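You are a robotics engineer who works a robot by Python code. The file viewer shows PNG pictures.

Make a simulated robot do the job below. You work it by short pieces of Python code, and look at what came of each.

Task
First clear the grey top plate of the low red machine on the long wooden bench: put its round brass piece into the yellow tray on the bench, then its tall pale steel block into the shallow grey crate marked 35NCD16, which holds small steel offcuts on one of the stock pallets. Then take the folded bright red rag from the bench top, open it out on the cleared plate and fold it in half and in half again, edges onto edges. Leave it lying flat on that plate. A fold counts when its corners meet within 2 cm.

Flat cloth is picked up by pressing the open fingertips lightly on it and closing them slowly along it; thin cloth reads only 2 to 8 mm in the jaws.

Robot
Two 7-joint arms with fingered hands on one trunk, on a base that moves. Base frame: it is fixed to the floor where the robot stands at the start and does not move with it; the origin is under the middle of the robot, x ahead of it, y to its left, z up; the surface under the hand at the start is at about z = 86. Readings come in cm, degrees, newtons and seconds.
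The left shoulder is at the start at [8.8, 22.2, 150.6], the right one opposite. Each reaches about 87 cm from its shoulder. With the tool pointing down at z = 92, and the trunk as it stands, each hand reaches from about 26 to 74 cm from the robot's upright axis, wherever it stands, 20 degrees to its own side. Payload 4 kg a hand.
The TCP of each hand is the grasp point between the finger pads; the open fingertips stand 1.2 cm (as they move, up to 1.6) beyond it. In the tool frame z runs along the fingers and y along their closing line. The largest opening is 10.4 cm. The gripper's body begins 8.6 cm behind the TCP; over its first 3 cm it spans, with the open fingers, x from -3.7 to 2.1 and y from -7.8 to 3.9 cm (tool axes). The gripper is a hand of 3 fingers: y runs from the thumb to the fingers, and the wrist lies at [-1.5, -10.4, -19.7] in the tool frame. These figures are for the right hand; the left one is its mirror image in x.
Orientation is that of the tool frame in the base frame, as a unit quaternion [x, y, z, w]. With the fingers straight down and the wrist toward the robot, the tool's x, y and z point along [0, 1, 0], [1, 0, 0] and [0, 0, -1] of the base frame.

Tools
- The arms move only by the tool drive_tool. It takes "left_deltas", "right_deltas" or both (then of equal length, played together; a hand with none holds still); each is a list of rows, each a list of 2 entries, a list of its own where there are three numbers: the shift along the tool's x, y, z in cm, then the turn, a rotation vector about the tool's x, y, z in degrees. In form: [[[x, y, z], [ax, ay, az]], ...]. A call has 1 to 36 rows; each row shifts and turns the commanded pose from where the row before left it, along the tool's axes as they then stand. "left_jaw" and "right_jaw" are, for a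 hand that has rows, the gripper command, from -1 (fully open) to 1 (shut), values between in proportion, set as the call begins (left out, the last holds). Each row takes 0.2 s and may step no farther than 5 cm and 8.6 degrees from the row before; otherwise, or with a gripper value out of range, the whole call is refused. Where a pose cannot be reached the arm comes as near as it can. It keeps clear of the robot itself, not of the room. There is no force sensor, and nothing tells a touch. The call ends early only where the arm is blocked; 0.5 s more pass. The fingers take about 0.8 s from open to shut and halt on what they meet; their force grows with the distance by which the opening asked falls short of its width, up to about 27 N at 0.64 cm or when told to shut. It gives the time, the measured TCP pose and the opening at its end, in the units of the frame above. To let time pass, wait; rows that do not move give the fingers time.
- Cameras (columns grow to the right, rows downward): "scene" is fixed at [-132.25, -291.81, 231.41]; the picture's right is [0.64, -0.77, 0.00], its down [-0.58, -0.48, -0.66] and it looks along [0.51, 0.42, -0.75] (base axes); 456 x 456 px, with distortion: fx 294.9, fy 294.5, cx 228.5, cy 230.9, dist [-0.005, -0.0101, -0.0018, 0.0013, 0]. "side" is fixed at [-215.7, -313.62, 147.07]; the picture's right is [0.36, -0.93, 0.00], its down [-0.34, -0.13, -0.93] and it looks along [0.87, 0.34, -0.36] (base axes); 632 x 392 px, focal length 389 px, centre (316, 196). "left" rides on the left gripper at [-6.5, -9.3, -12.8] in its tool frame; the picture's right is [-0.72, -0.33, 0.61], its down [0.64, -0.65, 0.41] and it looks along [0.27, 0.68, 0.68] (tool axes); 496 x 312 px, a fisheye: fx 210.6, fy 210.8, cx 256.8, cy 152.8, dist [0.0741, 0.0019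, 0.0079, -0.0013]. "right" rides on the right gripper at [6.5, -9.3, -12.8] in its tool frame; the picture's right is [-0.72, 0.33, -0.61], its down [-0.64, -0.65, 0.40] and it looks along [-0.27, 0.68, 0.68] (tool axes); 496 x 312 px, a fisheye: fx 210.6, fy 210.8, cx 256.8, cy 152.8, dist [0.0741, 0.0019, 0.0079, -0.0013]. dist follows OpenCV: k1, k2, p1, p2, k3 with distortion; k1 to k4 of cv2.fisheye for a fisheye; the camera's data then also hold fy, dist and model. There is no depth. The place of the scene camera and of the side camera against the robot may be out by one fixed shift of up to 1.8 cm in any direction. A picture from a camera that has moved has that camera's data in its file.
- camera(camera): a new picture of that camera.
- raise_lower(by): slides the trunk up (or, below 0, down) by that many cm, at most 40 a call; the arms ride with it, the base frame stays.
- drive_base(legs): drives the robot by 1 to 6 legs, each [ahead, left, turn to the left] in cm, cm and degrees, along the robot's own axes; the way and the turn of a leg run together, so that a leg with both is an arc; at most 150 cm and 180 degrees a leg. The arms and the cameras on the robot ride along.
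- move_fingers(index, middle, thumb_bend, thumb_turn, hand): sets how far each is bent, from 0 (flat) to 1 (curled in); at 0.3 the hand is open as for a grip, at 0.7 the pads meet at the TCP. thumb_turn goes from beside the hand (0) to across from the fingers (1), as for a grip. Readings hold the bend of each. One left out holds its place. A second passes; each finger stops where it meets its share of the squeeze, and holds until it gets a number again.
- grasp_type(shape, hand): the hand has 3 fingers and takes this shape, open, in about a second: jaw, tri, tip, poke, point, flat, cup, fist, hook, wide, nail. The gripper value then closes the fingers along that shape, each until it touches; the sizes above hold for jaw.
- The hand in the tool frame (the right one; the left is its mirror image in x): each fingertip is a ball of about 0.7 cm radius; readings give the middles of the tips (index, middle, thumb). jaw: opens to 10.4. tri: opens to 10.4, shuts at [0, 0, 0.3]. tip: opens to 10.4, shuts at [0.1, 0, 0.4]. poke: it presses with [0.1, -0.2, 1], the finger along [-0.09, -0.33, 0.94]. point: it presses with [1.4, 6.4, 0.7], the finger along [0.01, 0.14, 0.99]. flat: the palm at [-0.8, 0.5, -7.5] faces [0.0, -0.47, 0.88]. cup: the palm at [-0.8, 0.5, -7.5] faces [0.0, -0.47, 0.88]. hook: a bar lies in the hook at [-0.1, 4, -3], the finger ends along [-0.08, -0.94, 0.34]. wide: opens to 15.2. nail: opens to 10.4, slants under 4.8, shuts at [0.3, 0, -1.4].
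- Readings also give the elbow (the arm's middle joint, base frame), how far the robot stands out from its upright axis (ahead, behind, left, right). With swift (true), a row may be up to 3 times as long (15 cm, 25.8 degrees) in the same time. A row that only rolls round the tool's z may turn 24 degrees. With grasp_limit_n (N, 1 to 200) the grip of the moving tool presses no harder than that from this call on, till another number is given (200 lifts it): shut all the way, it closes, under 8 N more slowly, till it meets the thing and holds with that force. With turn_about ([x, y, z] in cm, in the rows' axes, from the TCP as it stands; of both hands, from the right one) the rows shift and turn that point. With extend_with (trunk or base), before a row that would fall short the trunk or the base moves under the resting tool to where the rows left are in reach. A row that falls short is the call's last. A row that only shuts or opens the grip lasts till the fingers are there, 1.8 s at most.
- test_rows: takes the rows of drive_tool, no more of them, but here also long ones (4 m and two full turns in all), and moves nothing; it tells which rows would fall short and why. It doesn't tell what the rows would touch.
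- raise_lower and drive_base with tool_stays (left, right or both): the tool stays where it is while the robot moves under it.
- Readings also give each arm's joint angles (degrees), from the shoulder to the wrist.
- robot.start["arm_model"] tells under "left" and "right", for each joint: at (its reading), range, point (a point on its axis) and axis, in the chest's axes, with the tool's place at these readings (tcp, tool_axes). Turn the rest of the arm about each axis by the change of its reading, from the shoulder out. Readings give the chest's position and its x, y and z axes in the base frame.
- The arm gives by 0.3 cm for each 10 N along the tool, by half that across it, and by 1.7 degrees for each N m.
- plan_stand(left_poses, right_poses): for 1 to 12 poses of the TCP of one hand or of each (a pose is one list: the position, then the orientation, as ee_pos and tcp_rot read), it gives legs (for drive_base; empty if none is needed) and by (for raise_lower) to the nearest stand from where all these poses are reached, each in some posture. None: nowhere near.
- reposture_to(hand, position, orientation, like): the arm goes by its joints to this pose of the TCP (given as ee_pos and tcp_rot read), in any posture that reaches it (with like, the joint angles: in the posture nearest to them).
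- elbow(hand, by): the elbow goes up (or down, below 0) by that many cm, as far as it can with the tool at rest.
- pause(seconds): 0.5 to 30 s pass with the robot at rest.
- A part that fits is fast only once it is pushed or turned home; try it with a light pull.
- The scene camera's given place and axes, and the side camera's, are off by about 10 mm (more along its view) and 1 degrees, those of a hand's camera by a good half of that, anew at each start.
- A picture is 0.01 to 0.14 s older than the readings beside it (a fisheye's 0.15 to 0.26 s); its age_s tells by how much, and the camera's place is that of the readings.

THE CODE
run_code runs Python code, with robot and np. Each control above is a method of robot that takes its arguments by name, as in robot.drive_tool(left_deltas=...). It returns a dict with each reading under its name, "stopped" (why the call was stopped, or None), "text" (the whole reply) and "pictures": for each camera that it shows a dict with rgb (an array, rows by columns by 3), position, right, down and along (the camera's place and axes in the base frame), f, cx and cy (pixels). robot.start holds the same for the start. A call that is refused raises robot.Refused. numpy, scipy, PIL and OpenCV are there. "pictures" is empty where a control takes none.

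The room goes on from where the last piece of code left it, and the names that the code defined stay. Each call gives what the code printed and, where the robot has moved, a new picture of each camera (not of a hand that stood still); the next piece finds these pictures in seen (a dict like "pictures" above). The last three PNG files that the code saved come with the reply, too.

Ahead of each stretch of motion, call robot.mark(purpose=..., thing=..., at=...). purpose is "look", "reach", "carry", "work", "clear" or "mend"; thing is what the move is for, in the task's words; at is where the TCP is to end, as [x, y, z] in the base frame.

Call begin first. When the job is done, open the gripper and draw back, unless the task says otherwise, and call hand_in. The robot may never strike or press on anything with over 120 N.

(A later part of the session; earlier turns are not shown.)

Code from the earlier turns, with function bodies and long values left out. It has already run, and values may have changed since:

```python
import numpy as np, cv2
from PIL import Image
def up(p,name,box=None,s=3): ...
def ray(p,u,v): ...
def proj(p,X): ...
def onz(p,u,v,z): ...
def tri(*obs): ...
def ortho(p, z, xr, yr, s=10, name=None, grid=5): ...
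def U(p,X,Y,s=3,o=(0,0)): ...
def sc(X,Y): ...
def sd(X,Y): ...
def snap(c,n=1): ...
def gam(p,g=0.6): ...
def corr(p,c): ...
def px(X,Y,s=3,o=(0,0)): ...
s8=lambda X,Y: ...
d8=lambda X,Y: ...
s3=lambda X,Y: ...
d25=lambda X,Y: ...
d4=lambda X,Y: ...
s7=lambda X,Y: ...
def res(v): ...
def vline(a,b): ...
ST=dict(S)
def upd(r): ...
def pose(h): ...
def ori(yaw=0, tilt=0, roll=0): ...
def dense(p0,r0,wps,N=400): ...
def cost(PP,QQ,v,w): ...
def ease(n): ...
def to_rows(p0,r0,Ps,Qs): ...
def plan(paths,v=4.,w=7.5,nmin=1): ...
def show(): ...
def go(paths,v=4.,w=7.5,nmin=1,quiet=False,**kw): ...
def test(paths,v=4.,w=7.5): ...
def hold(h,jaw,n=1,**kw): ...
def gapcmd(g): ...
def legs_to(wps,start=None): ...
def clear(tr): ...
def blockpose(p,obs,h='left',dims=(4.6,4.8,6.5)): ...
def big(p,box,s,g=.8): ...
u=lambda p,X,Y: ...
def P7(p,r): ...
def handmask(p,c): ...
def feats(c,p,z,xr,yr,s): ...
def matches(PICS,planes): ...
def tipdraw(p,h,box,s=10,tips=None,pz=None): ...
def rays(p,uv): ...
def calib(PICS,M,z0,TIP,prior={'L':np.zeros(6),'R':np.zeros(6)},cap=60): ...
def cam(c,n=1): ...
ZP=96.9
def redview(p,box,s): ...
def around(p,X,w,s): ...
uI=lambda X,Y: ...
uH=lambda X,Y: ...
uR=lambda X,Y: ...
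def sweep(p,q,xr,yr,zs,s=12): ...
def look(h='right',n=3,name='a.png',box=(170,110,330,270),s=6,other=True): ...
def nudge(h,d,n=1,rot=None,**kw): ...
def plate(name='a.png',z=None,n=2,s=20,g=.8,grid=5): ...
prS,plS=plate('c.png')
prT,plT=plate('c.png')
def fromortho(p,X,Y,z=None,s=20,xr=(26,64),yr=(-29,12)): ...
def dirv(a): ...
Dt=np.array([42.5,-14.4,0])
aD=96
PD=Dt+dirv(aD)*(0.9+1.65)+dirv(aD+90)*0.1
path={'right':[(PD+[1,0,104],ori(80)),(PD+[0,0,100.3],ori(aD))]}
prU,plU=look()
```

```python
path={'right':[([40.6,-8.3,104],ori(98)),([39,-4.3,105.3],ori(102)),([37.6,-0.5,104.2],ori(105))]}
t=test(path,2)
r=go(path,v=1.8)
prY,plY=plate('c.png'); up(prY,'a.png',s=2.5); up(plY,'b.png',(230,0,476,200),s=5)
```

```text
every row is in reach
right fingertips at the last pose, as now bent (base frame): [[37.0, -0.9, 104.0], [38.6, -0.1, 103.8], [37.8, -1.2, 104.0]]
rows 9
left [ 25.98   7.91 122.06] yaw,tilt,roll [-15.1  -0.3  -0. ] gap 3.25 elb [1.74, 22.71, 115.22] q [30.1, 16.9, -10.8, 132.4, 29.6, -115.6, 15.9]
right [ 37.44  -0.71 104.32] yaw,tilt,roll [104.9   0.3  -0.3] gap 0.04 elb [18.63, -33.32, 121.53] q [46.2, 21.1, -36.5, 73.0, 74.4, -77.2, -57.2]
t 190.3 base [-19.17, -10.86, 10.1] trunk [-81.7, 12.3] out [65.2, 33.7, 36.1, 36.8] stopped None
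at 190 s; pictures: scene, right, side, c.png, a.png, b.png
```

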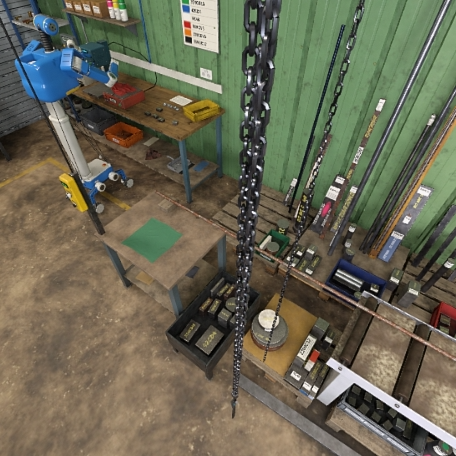

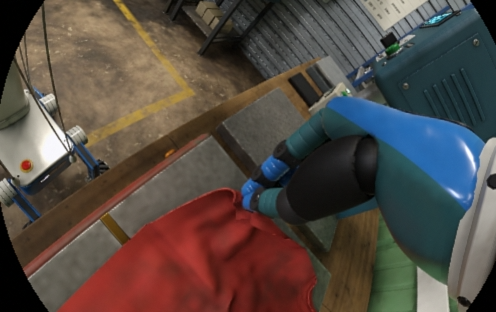

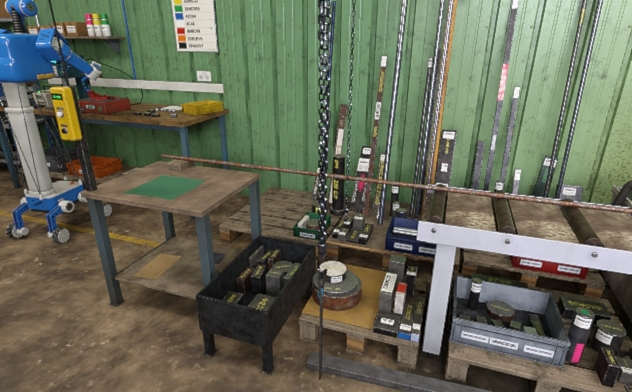

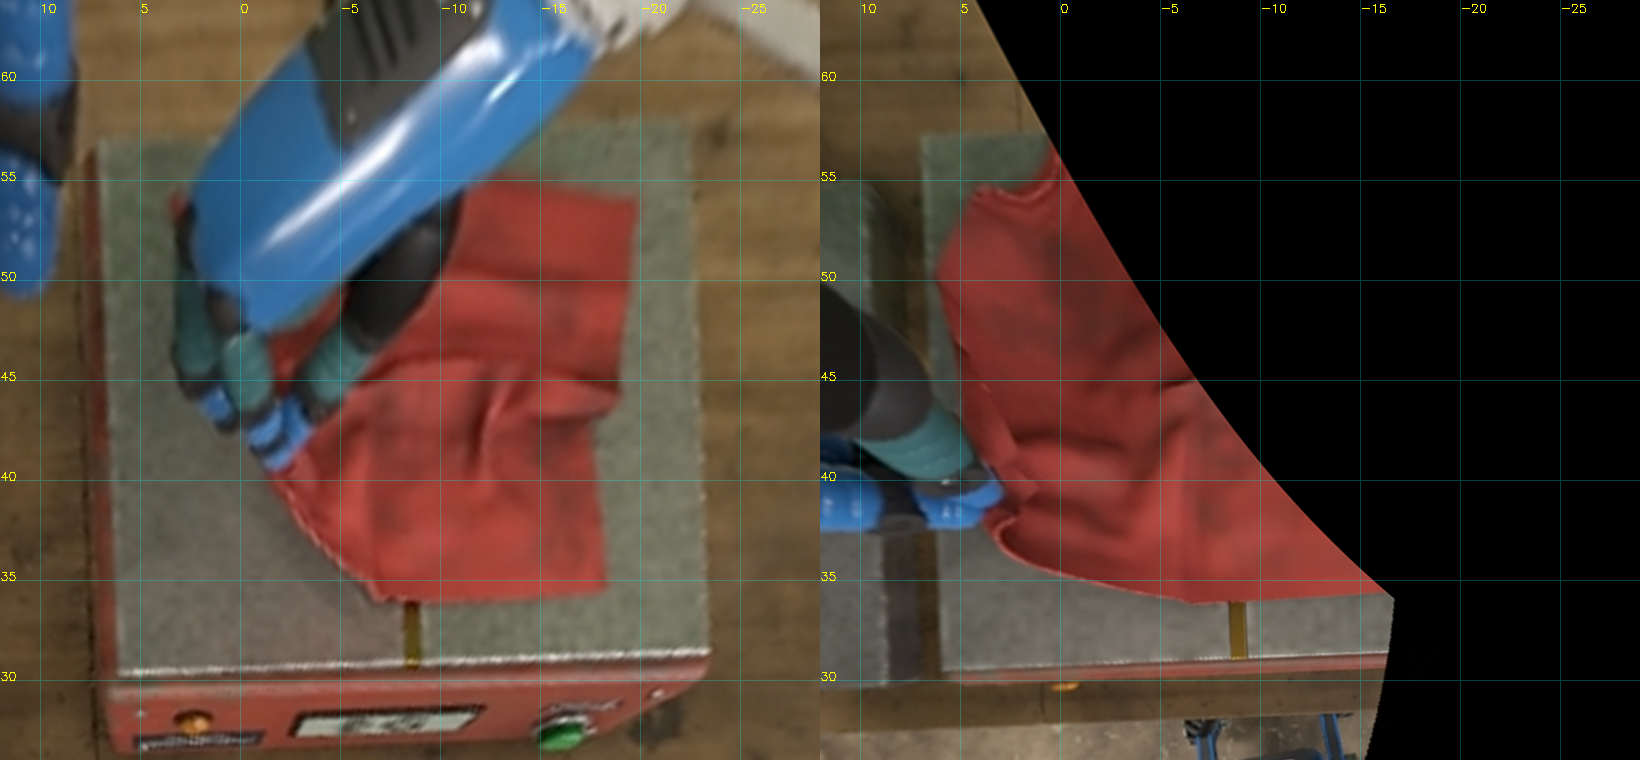

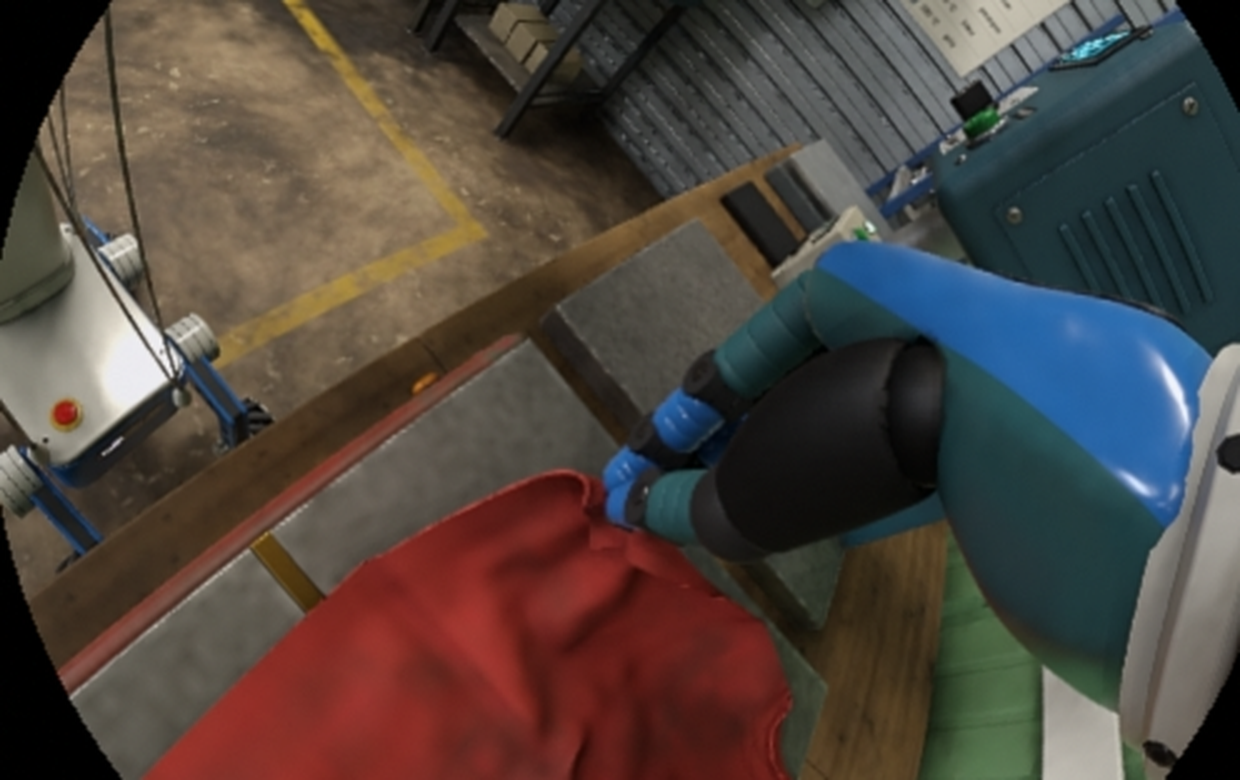

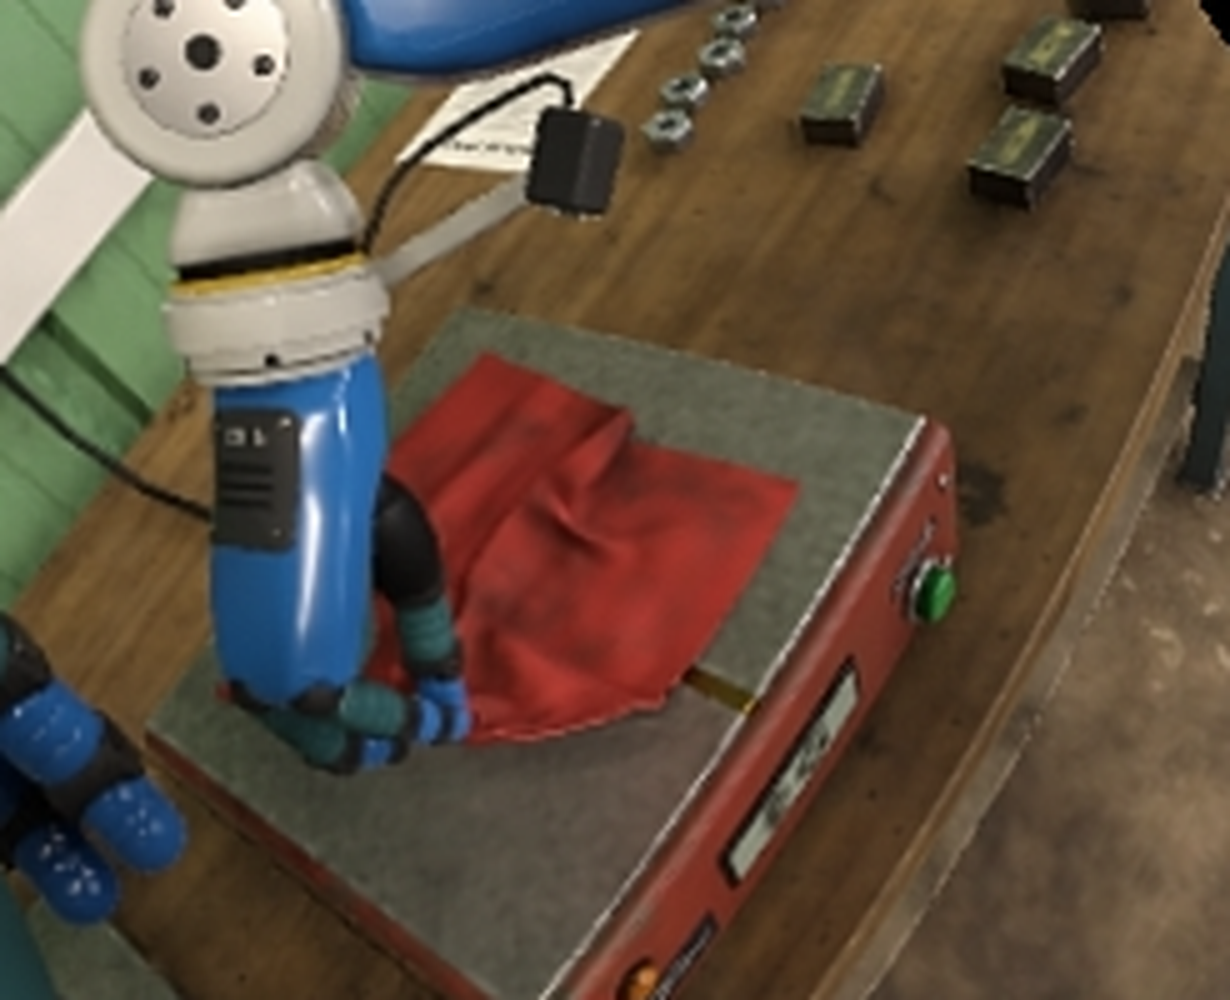

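```python
r=go({'right':[([36,2.2,102],ori(107)),([35.0,3.5,99.3],ori(108))]},v=1.5)
prZ,plZ=look(name='b.png',box=(110,90,350,310),s=4)
robot.mark(purpose='clear',thing='folded bright red rag',at=[45,-12,111])
hold('right',gapcmd(2.4),3)
r=go({'right':[([35.2,3.6,103.5],ori(105)),([40,-4,109],ori(75)),([45,-12,111],ori(50))]},v=3.5)
pr1,pl1=plate('c.png'); up(pr1,'a.png',s=2.5)
```

```text
rows 6
left [ 25.98   7.93 122.06] yaw,tilt,roll [-15.1  -0.3  -0. ] gap 3.25 elb [1.74, 22.71, 115.22] q [30.1, 16.9, -10.8, 132.4, 29.6, -115.5, 15.9]
right [35.04  3.5  99.3 ] yaw,tilt,roll [107.8   0.1   0.3] gap 0.04 elb [17.85, -29.85, 120.28] q [46.1, 14.1, -40.3, 65.1, 72.2, -72.9, -61.5]
t 192.1 base [-19.17, -10.86, 10.1] trunk [-81.7, 12.3] out [64.4, 33.7, 36.1, 32.9] stopped None
rows 10
left [ 25.99   7.76 122.05] yaw,tilt,roll [-15.1  -0.3  -0. ] gap 3.25 elb [1.94, 22.86, 115.05] q [30.4, 16.8, -10.7, 132.4, 29.7, -115.8, 16.0]
right [ 45.18 -11.95 111.06] yaw,tilt,roll [50.1 -0.  -0.3] gap 2.27 elb [16.8, -42.1, 121.57] q [39.1, 34.7, -26.6, 93.1, 51.7, -73.2, -2.8]
t 198.8 base [-19.17, -10.86, 10.1] trunk [-81.7, 12.3] out [68.8, 33.7, 36.0, 45.0] stopped None
at 199 s; pictures: scene, right, side, b.png, c.png, a.png
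```

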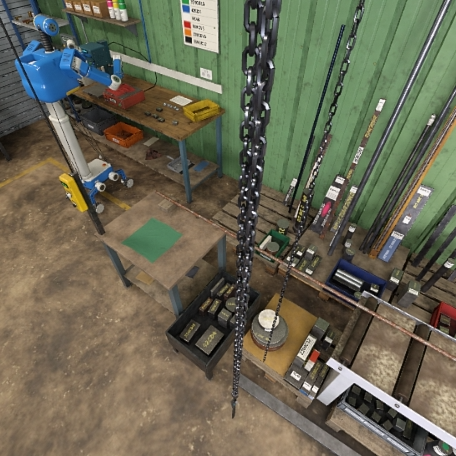

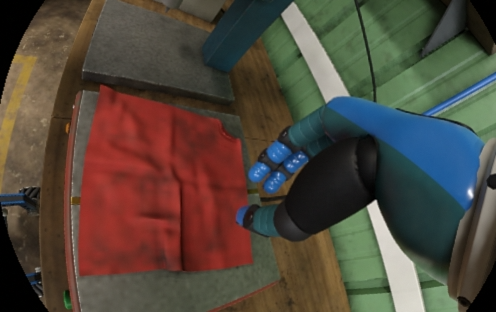

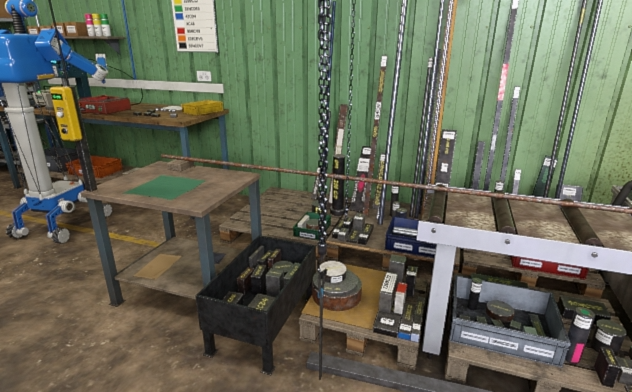

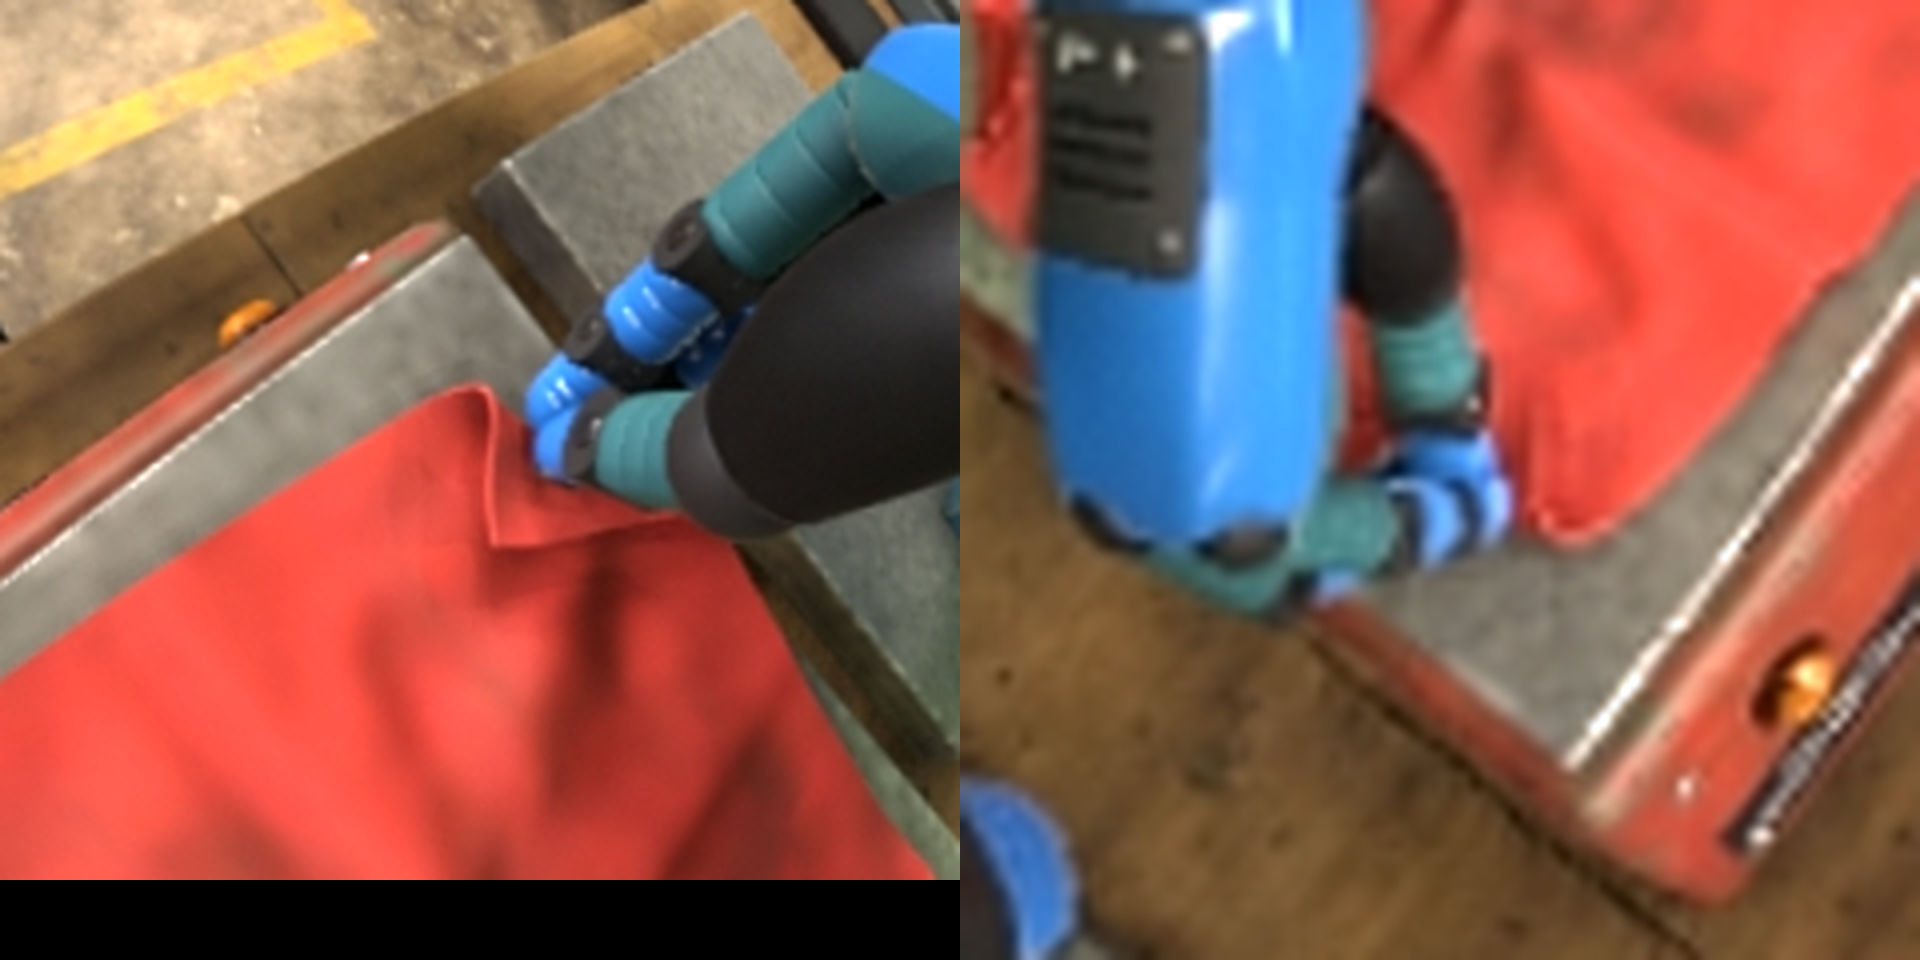

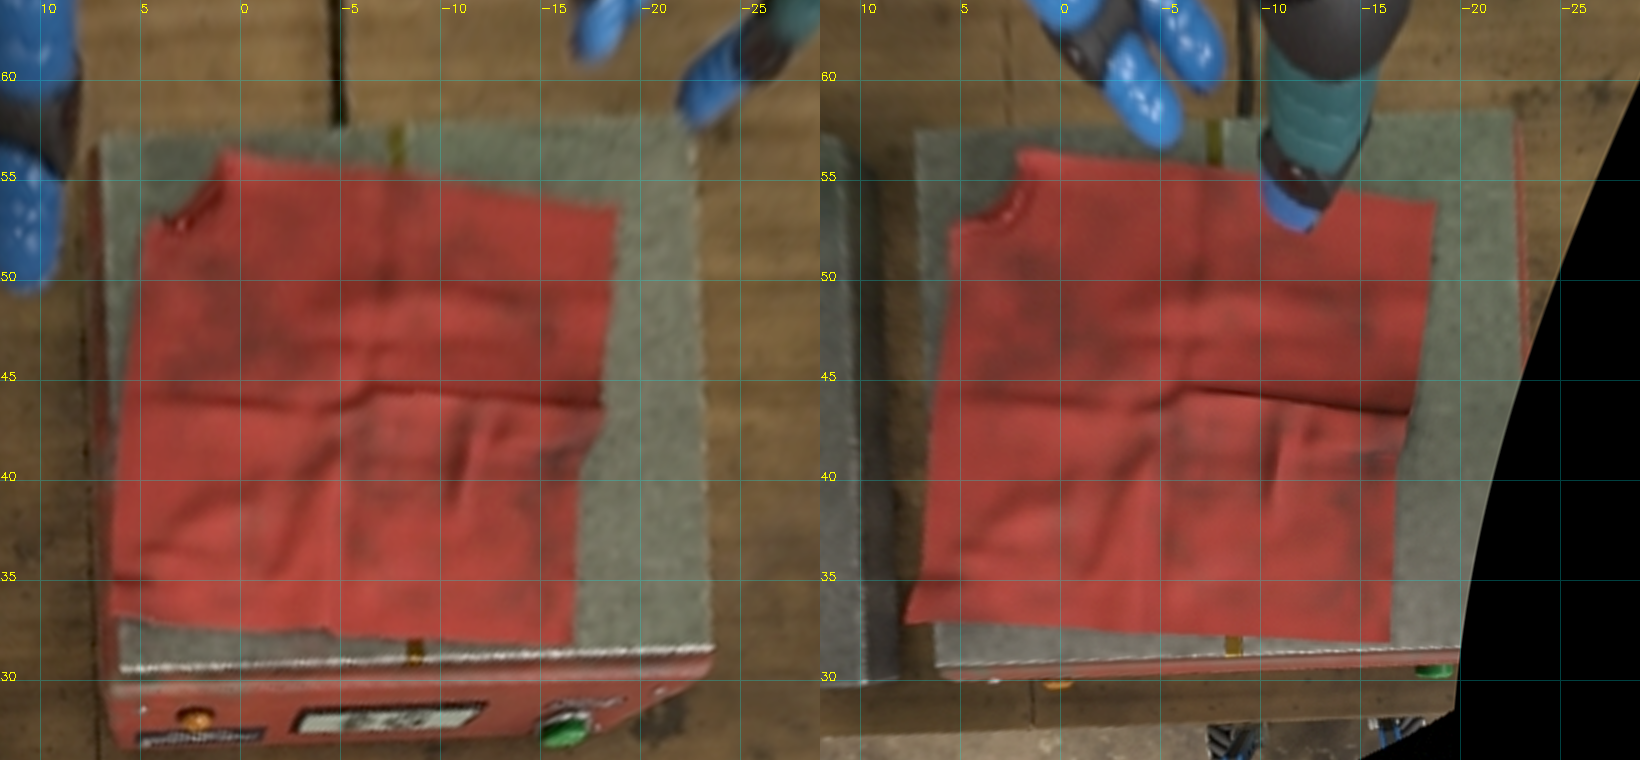

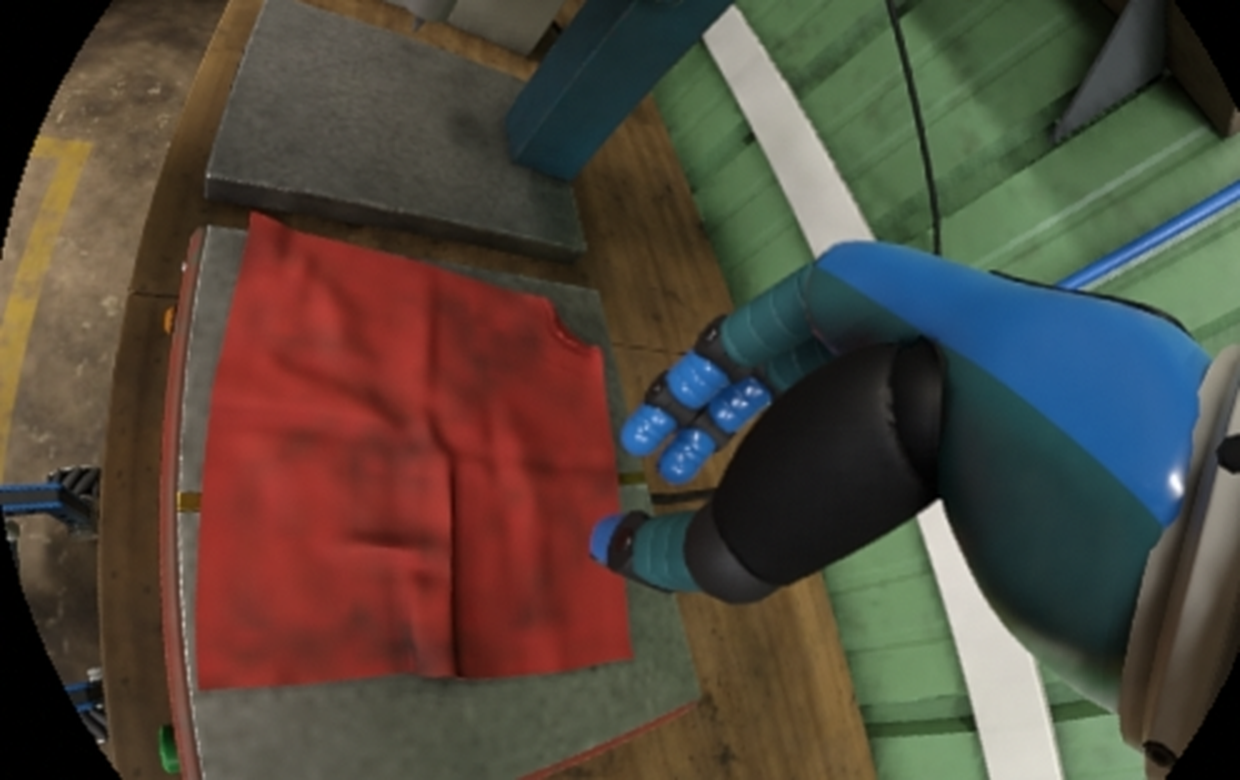

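```python
pr1=cam('right',5); pl1=cam('left',5)
W=Image.new('RGB',(1600,800)); W.paste(around(pr1,[54,2.5,98],25,16),(0,0)); W.paste(around(pl1,[54,2.5,98],20,20),(800,0)); W.save('a.png')
print(pr1['position'],pl1['position'])
a=ortho(gam(pl1,.7),ZP+.2,(48,60),(-4,8),60,None,1); b=ortho(gam(pr1,.7),ZP+.2,(48,60),(-4,8),60,None,1); Image.fromarray(np.hstack([a,b])).save('b.png')
```

```text
[ 34.23 -14.75 123.29] [ 15.2    4.21 135.  ]
at 199 s; pictures: a.png, b.png
```

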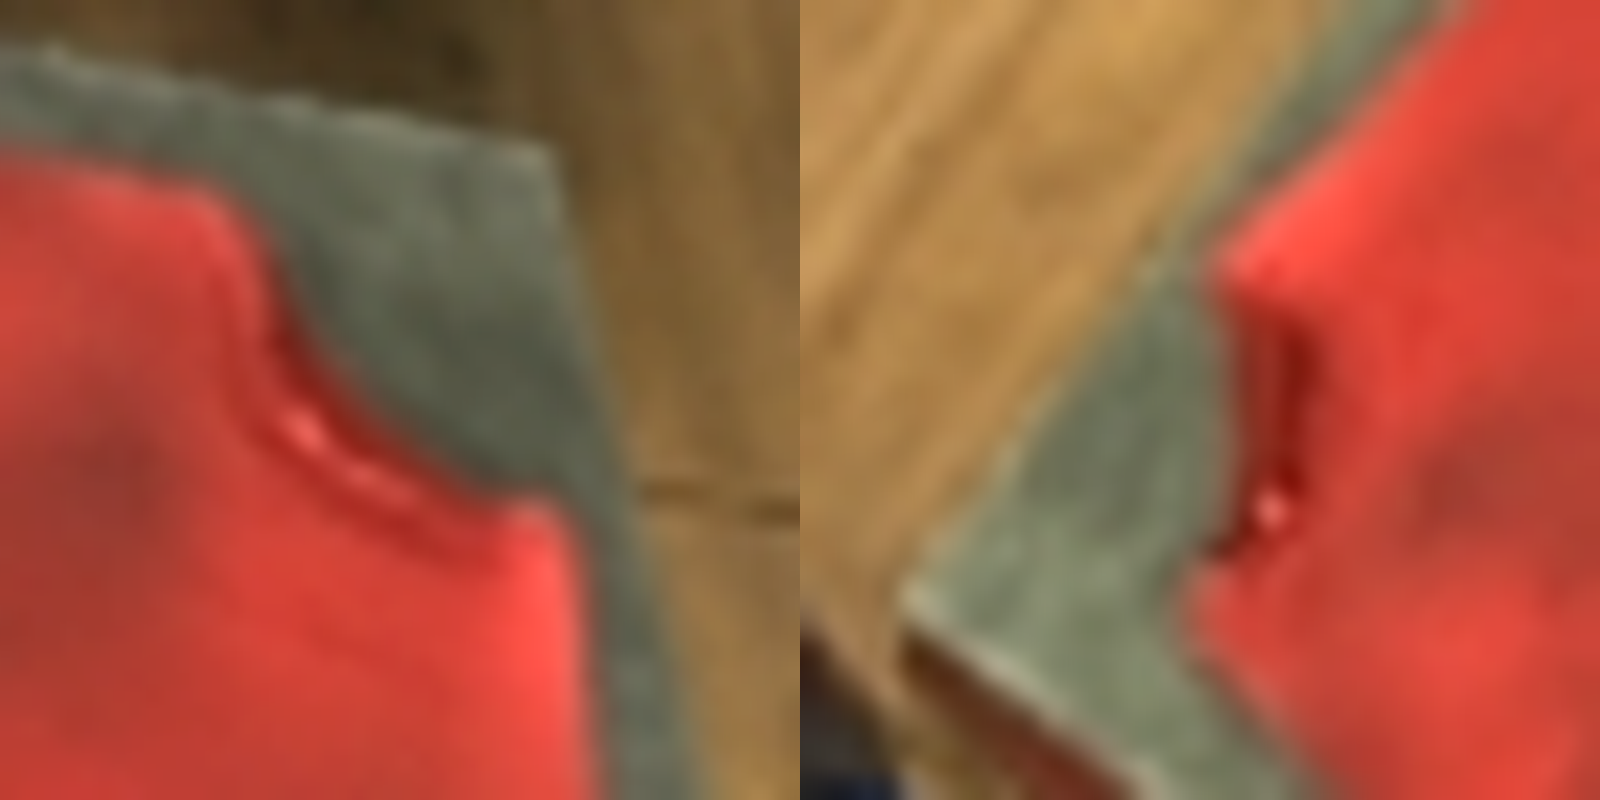

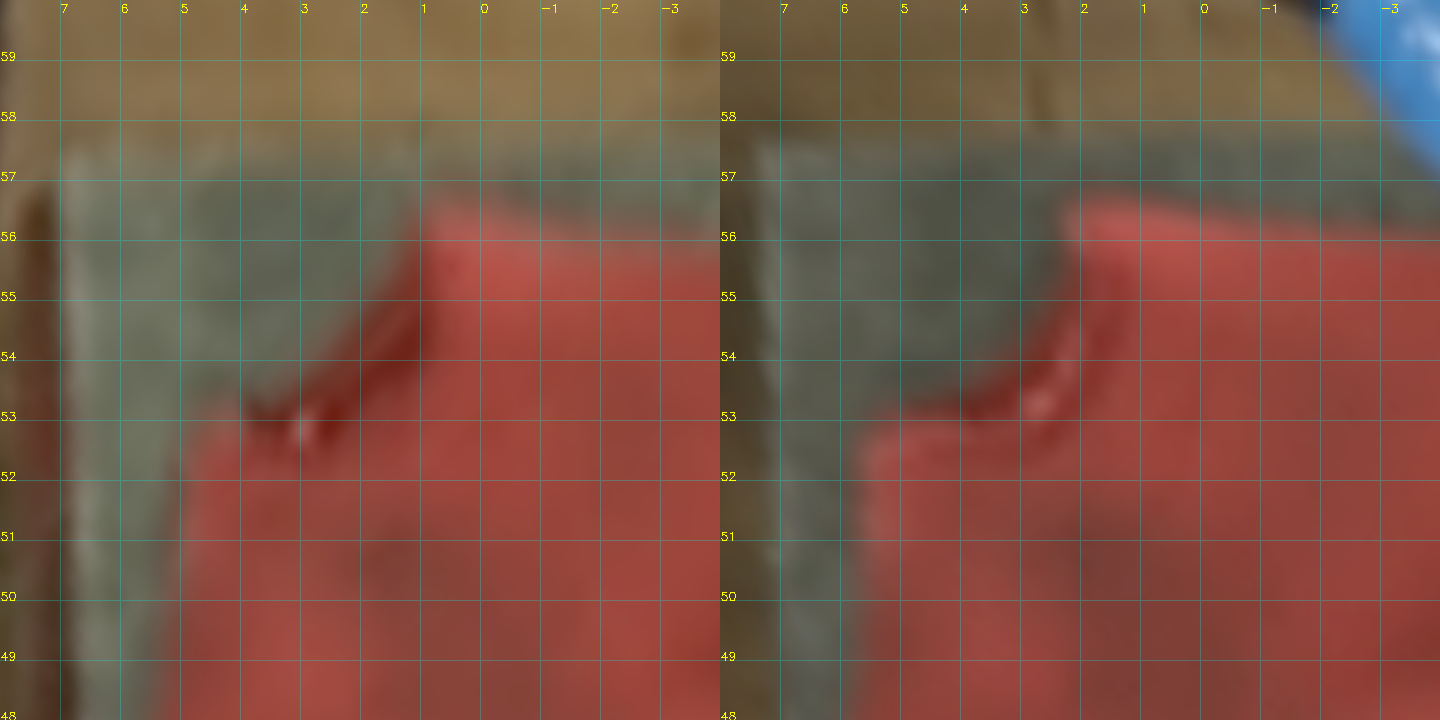

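```python
robot.mark(purpose='work',thing='folded bright red rag',at=[57,5.5,100])
oS=ori(45,24); th=np.array([0,-3.75,0.3])   # thumb tip in the tool frame at this opening
def tcp_for(tip,o,t=th): return np.array(tip,float)-o.apply(t)
crease=np.array([53.4,2.3,0]); d45=dirv(44)
zt=ZP+0.15+0.75
s0=tcp_for(crease-4.2*d45+[0,0,zt+.35],oS); s1=tcp_for(crease+1.8*d45+[0,0,zt+.25],oS)
print(s0,s1)
t=test({'right':[(s0+[-1,-1,3.5],oS),(s0,oS),(s1,oS)]},3)
r=go({'right':[(s0+[-1,-1,3.5],ori(46,20)),(s0,oS)]},v=3,right_jaw=gapcmd(6))
pa,pb=look(box=(170,110,330,270)); print(ST['right_fingertips'],pose('right')[0]+pose('right')[1].apply(ST['right_fingertips'][2]))
```

```text
[52.71  1.72 99.95] [57.03  5.89 99.85]
every row is in reach
right fingertips at the last pose, as now bent (base frame): [[57.8, 7.8, 100.2], [59.0, 6.6, 100.2], [55.7, 4.8, 98.7]]
rows 8
left [ 25.97   7.9  122.  ] yaw,tilt,roll [-15.1  -0.3  -0. ] gap 3.25 elb [1.94, 22.86, 115.05] q [30.4, 16.8, -10.7, 132.4, 29.7, -115.9, 16.0]
right [52.68  1.84 99.85] yaw,tilt,roll [45.4 24.   0.1] gap 5.9 elb [15.6, -30.76, 117.35] q [39.7, 13.8, -31.7, 60.1, 43.0, -27.1, -12.2]
t 200.8 base [-19.17, -10.86, 10.1] trunk [-81.7, 12.3] out [78.2, 33.7, 36.0, 33.7] stopped None
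[[0.54, 3.67, 0.37], [-1.05, 3.69, 0.42], [0.04, -3.78, 0.38]] [50.34 -0.48 97.96]
at 201 s; pictures: scene, right, side, a.png
```

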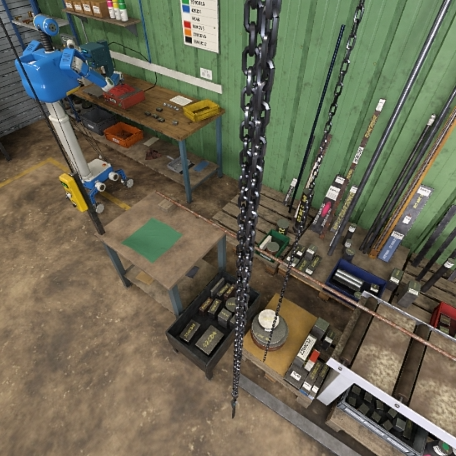

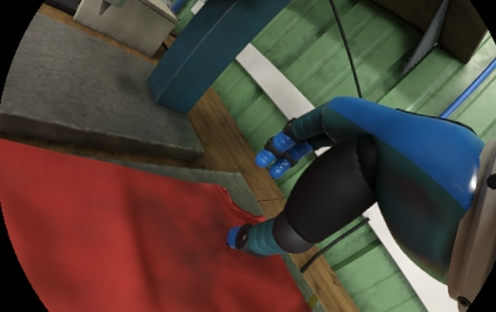

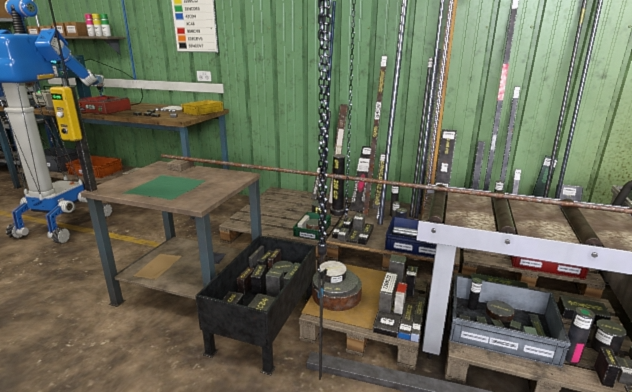

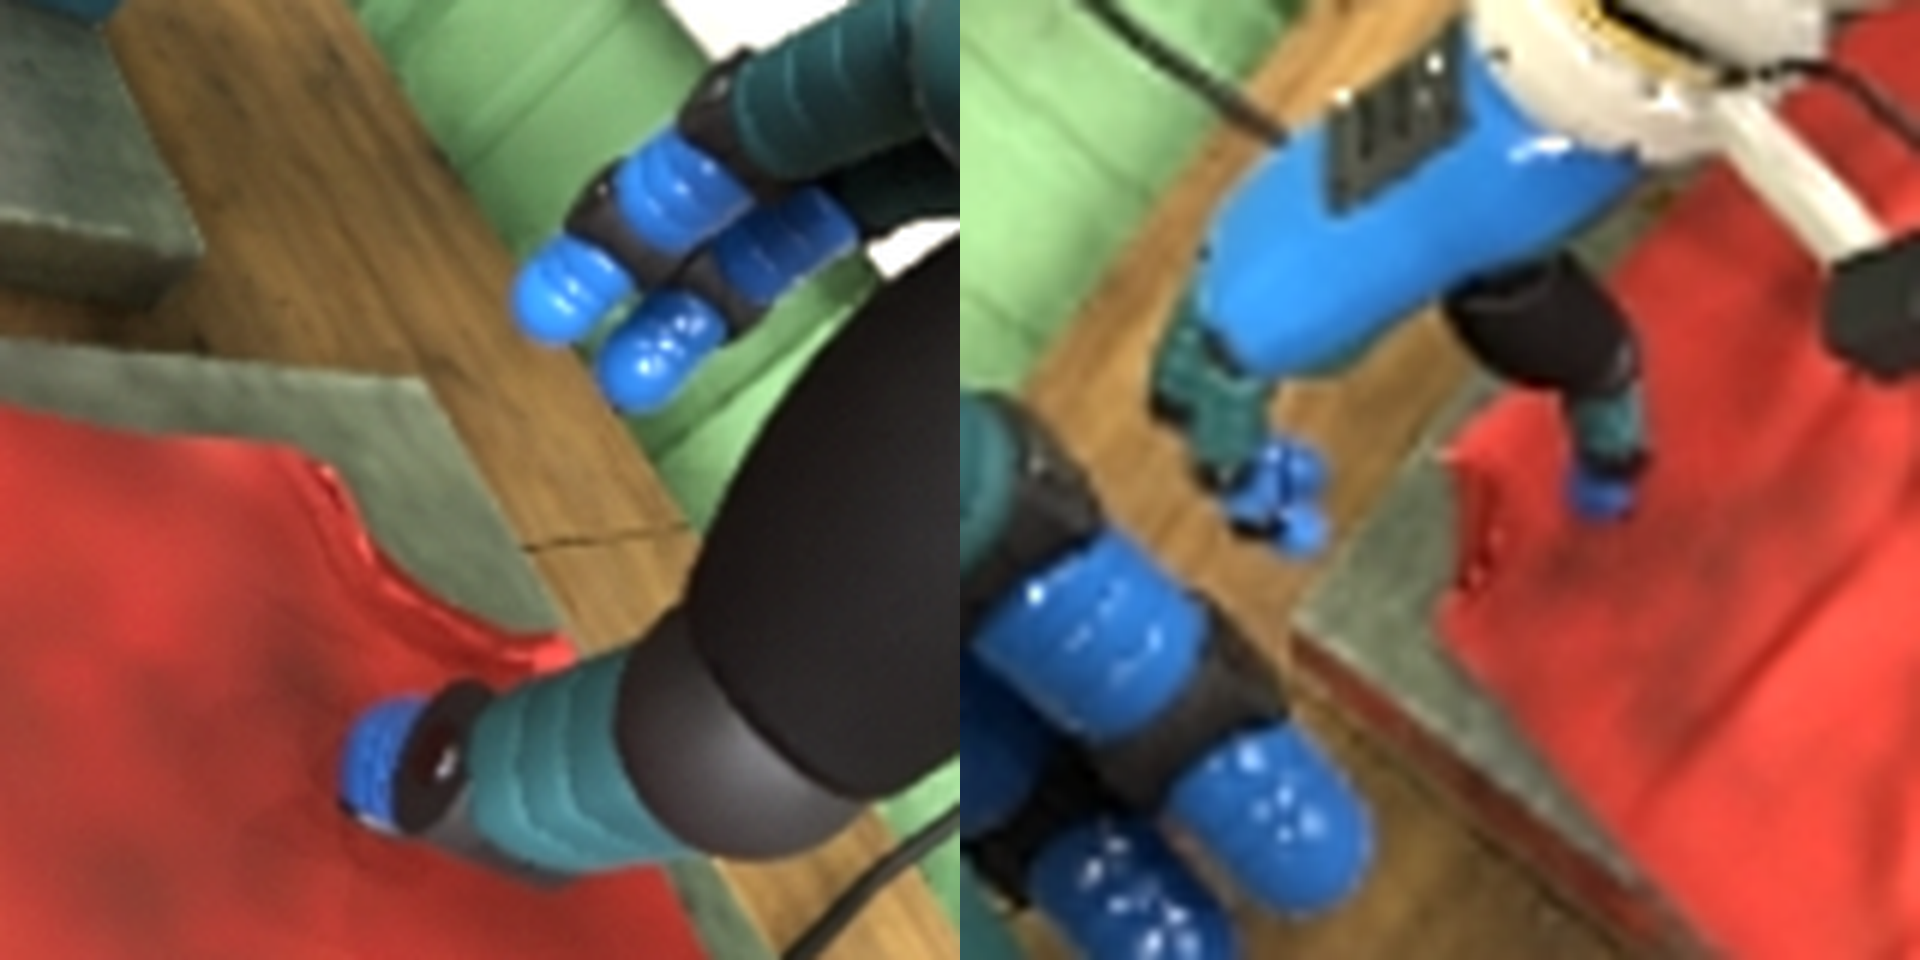

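```python
pa=cam('right',8); pb=cam('left',6)
def enh(p,box,s):
    im=np.array(Image.fromarray(p['rgb']).crop(box)).astype(float); im=np.clip(im*1.6,0,255).astype(np.uint8)
    return Image.fromarray(im).resize((im.shape[1]*s,im.shape[0]*s),Image.BICUBIC)
enh(pa,(205,172,280,232),18).save('a.png')
W=Image.new('RGB',(1920,640))
for k,(q,w) in enumerate([(prT,20),(prY,20),(prS,40)]):
    c=proj(q,[54.3,1.5,98]).round().astype(int); W.paste(enh(q,(c[0]-w,c[1]-w,c[0]+w,c[1]+w),320//w),(640*k,0))
W.save('b.png')
W=Image.new('RGB',(1920,640))
for k,(q,w) in enumerate([(plS,16),(plT,16),(pb,16)]):
    c=proj(q,[54.3,1.5,98]).round().astype(int); W.paste(enh(q,(c[0]-w,c[1]-w,c[0]+w,c[1]+w),320//w),(640*k,0))
W.save('c.png'); print(pa['position'])
```

```text
[ 38.74  -3.01 107.38]
at 201 s; pictures: a.png, b.png, c.png
```

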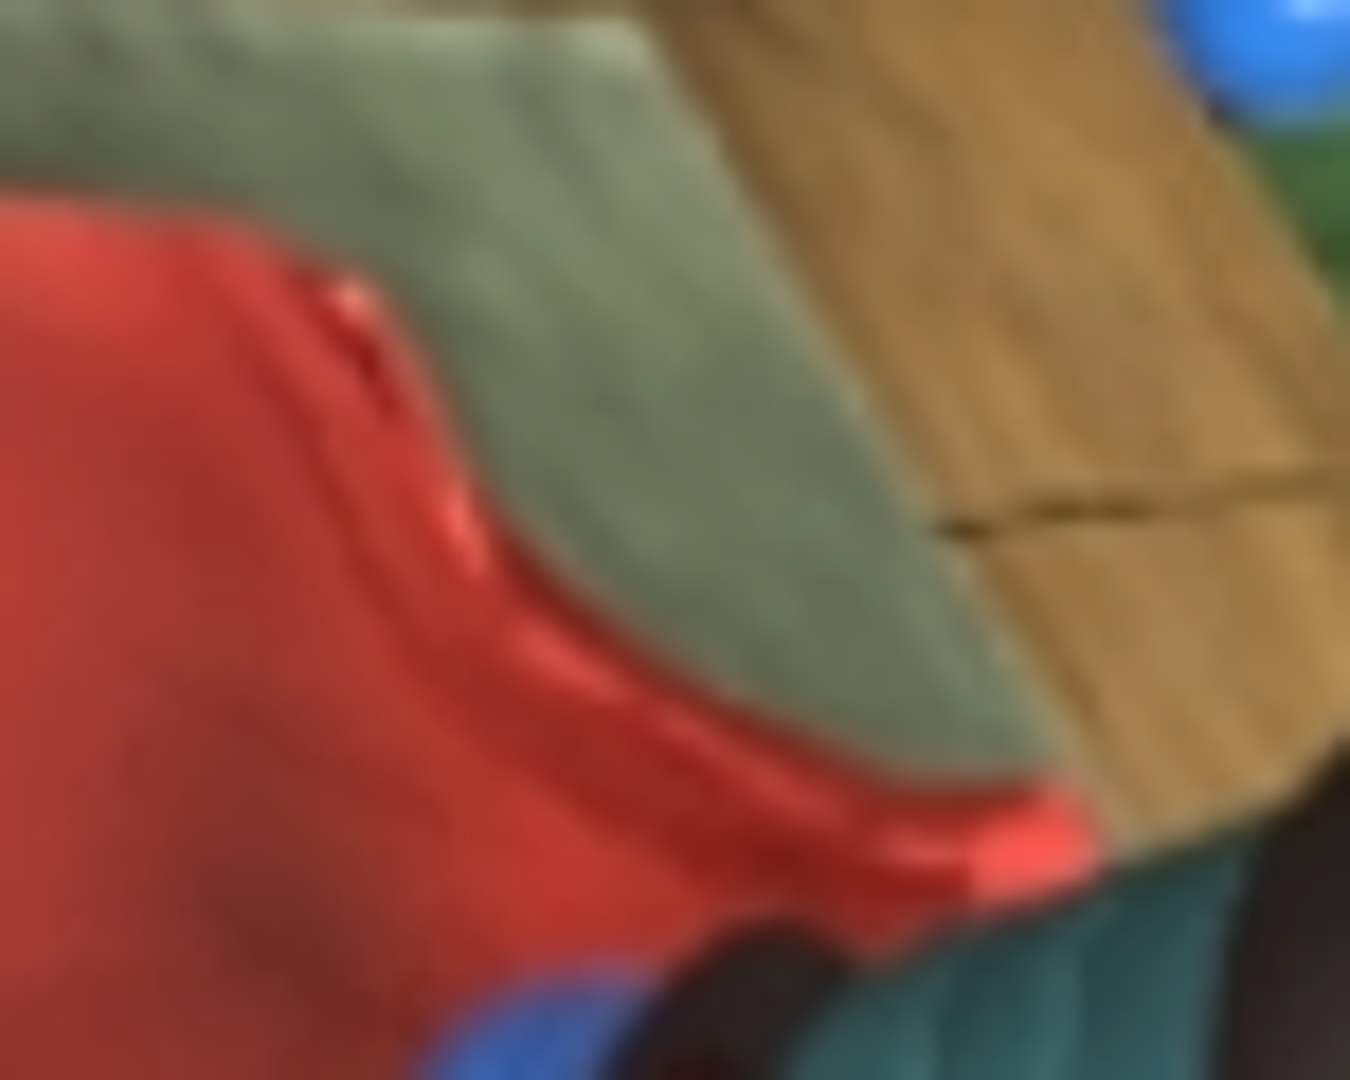

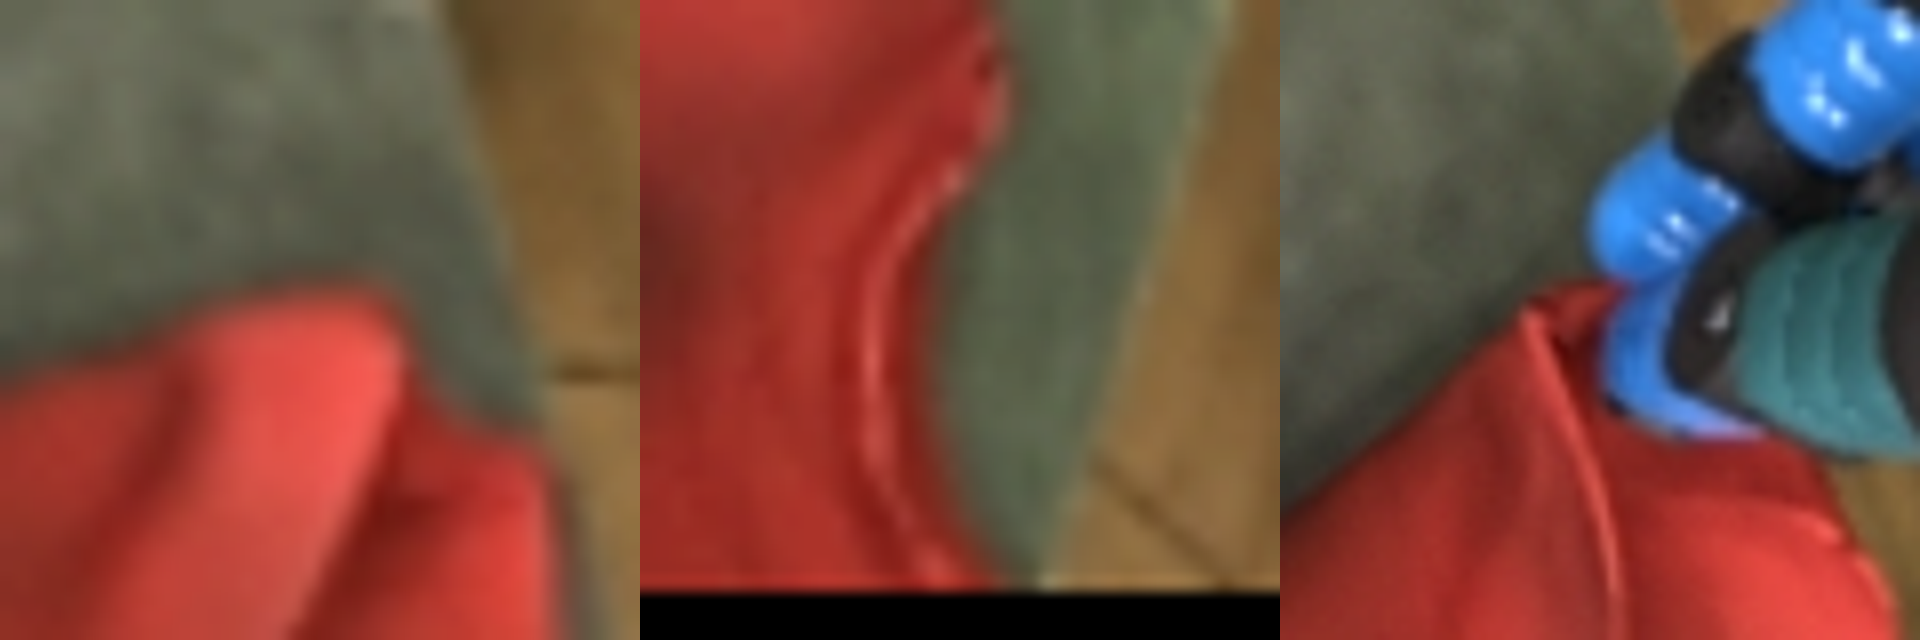

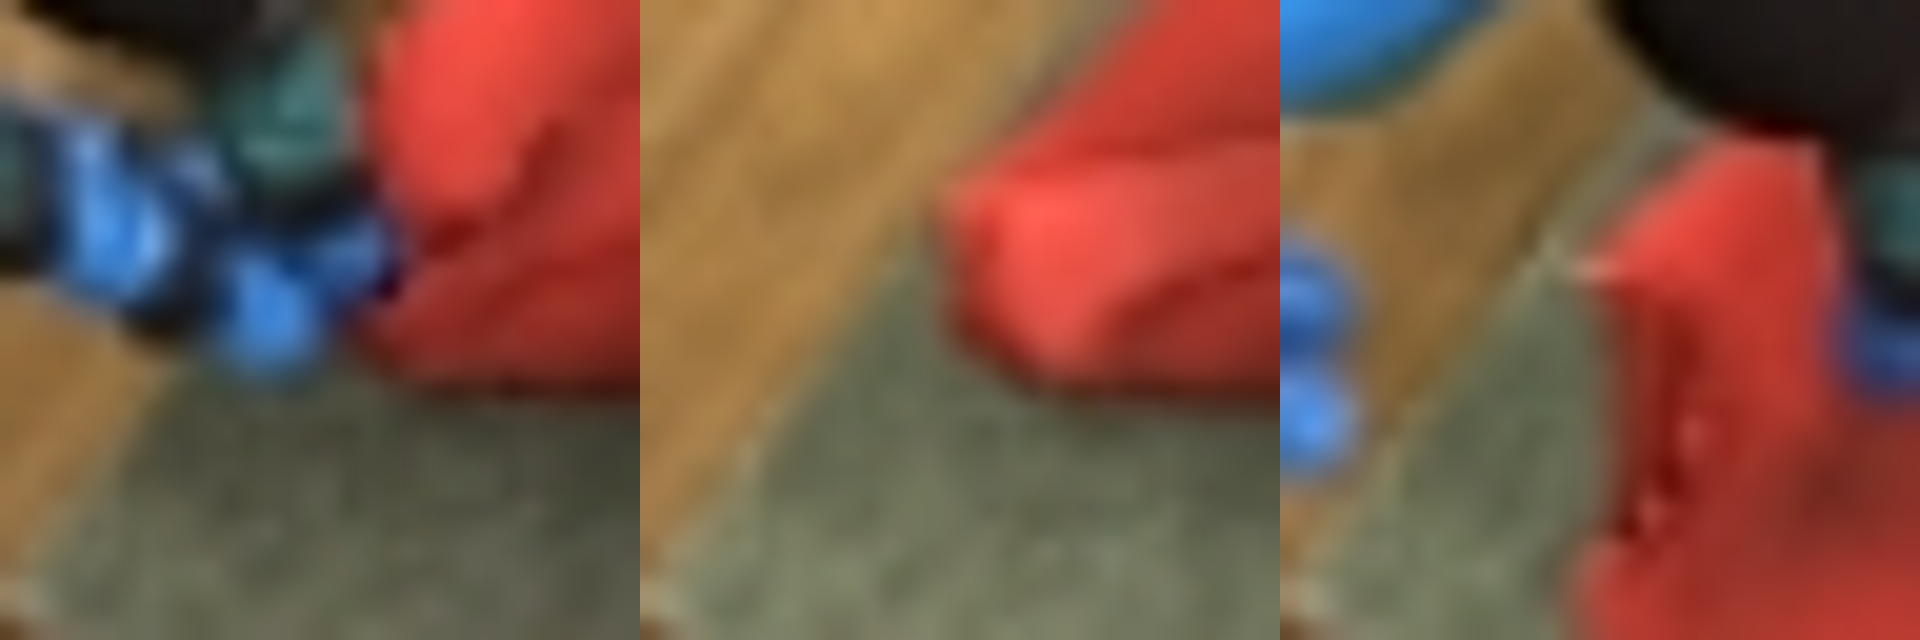

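```python
p0,_=pose('right')
r=go({'right':[(p0+5.0*d45+[0,0,0.1],oS)]},v=1.0)
pa,pb=look(box=(170,110,330,270)); print(ST['right_fingertips'],pose('right')[0]+pose('right')[1].apply(ST['right_fingertips'][2]))
```

```text
rows 7
left [ 25.96   7.94 122.  ] yaw,tilt,roll [-15.1  -0.2  -0.1] gap 3.25 elb [1.94, 22.86, 115.05] q [30.4, 16.8, -10.7, 132.5, 29.7, -115.9, 16.0]
right [ 56.3    5.43 100.07] yaw,tilt,roll [44.8 23.9  0.2] gap 5.9 elb [18.64, -25.22, 122.02] q [51.4, 7.7, -33.6, 38.8, 57.0, -20.4, -24.1]
t 202.7 base [-19.17, -10.86, 10.1] trunk [-81.7, 12.3] out [82.4, 33.7, 36.1, 29.6] stopped None
[[0.54, 3.67, 0.37], [-1.05, 3.69, 0.42], [0.04, -3.78, 0.38]] [53.93  3.14 98.19]
at 203 s; pictures: scene, right, side, a.png
```

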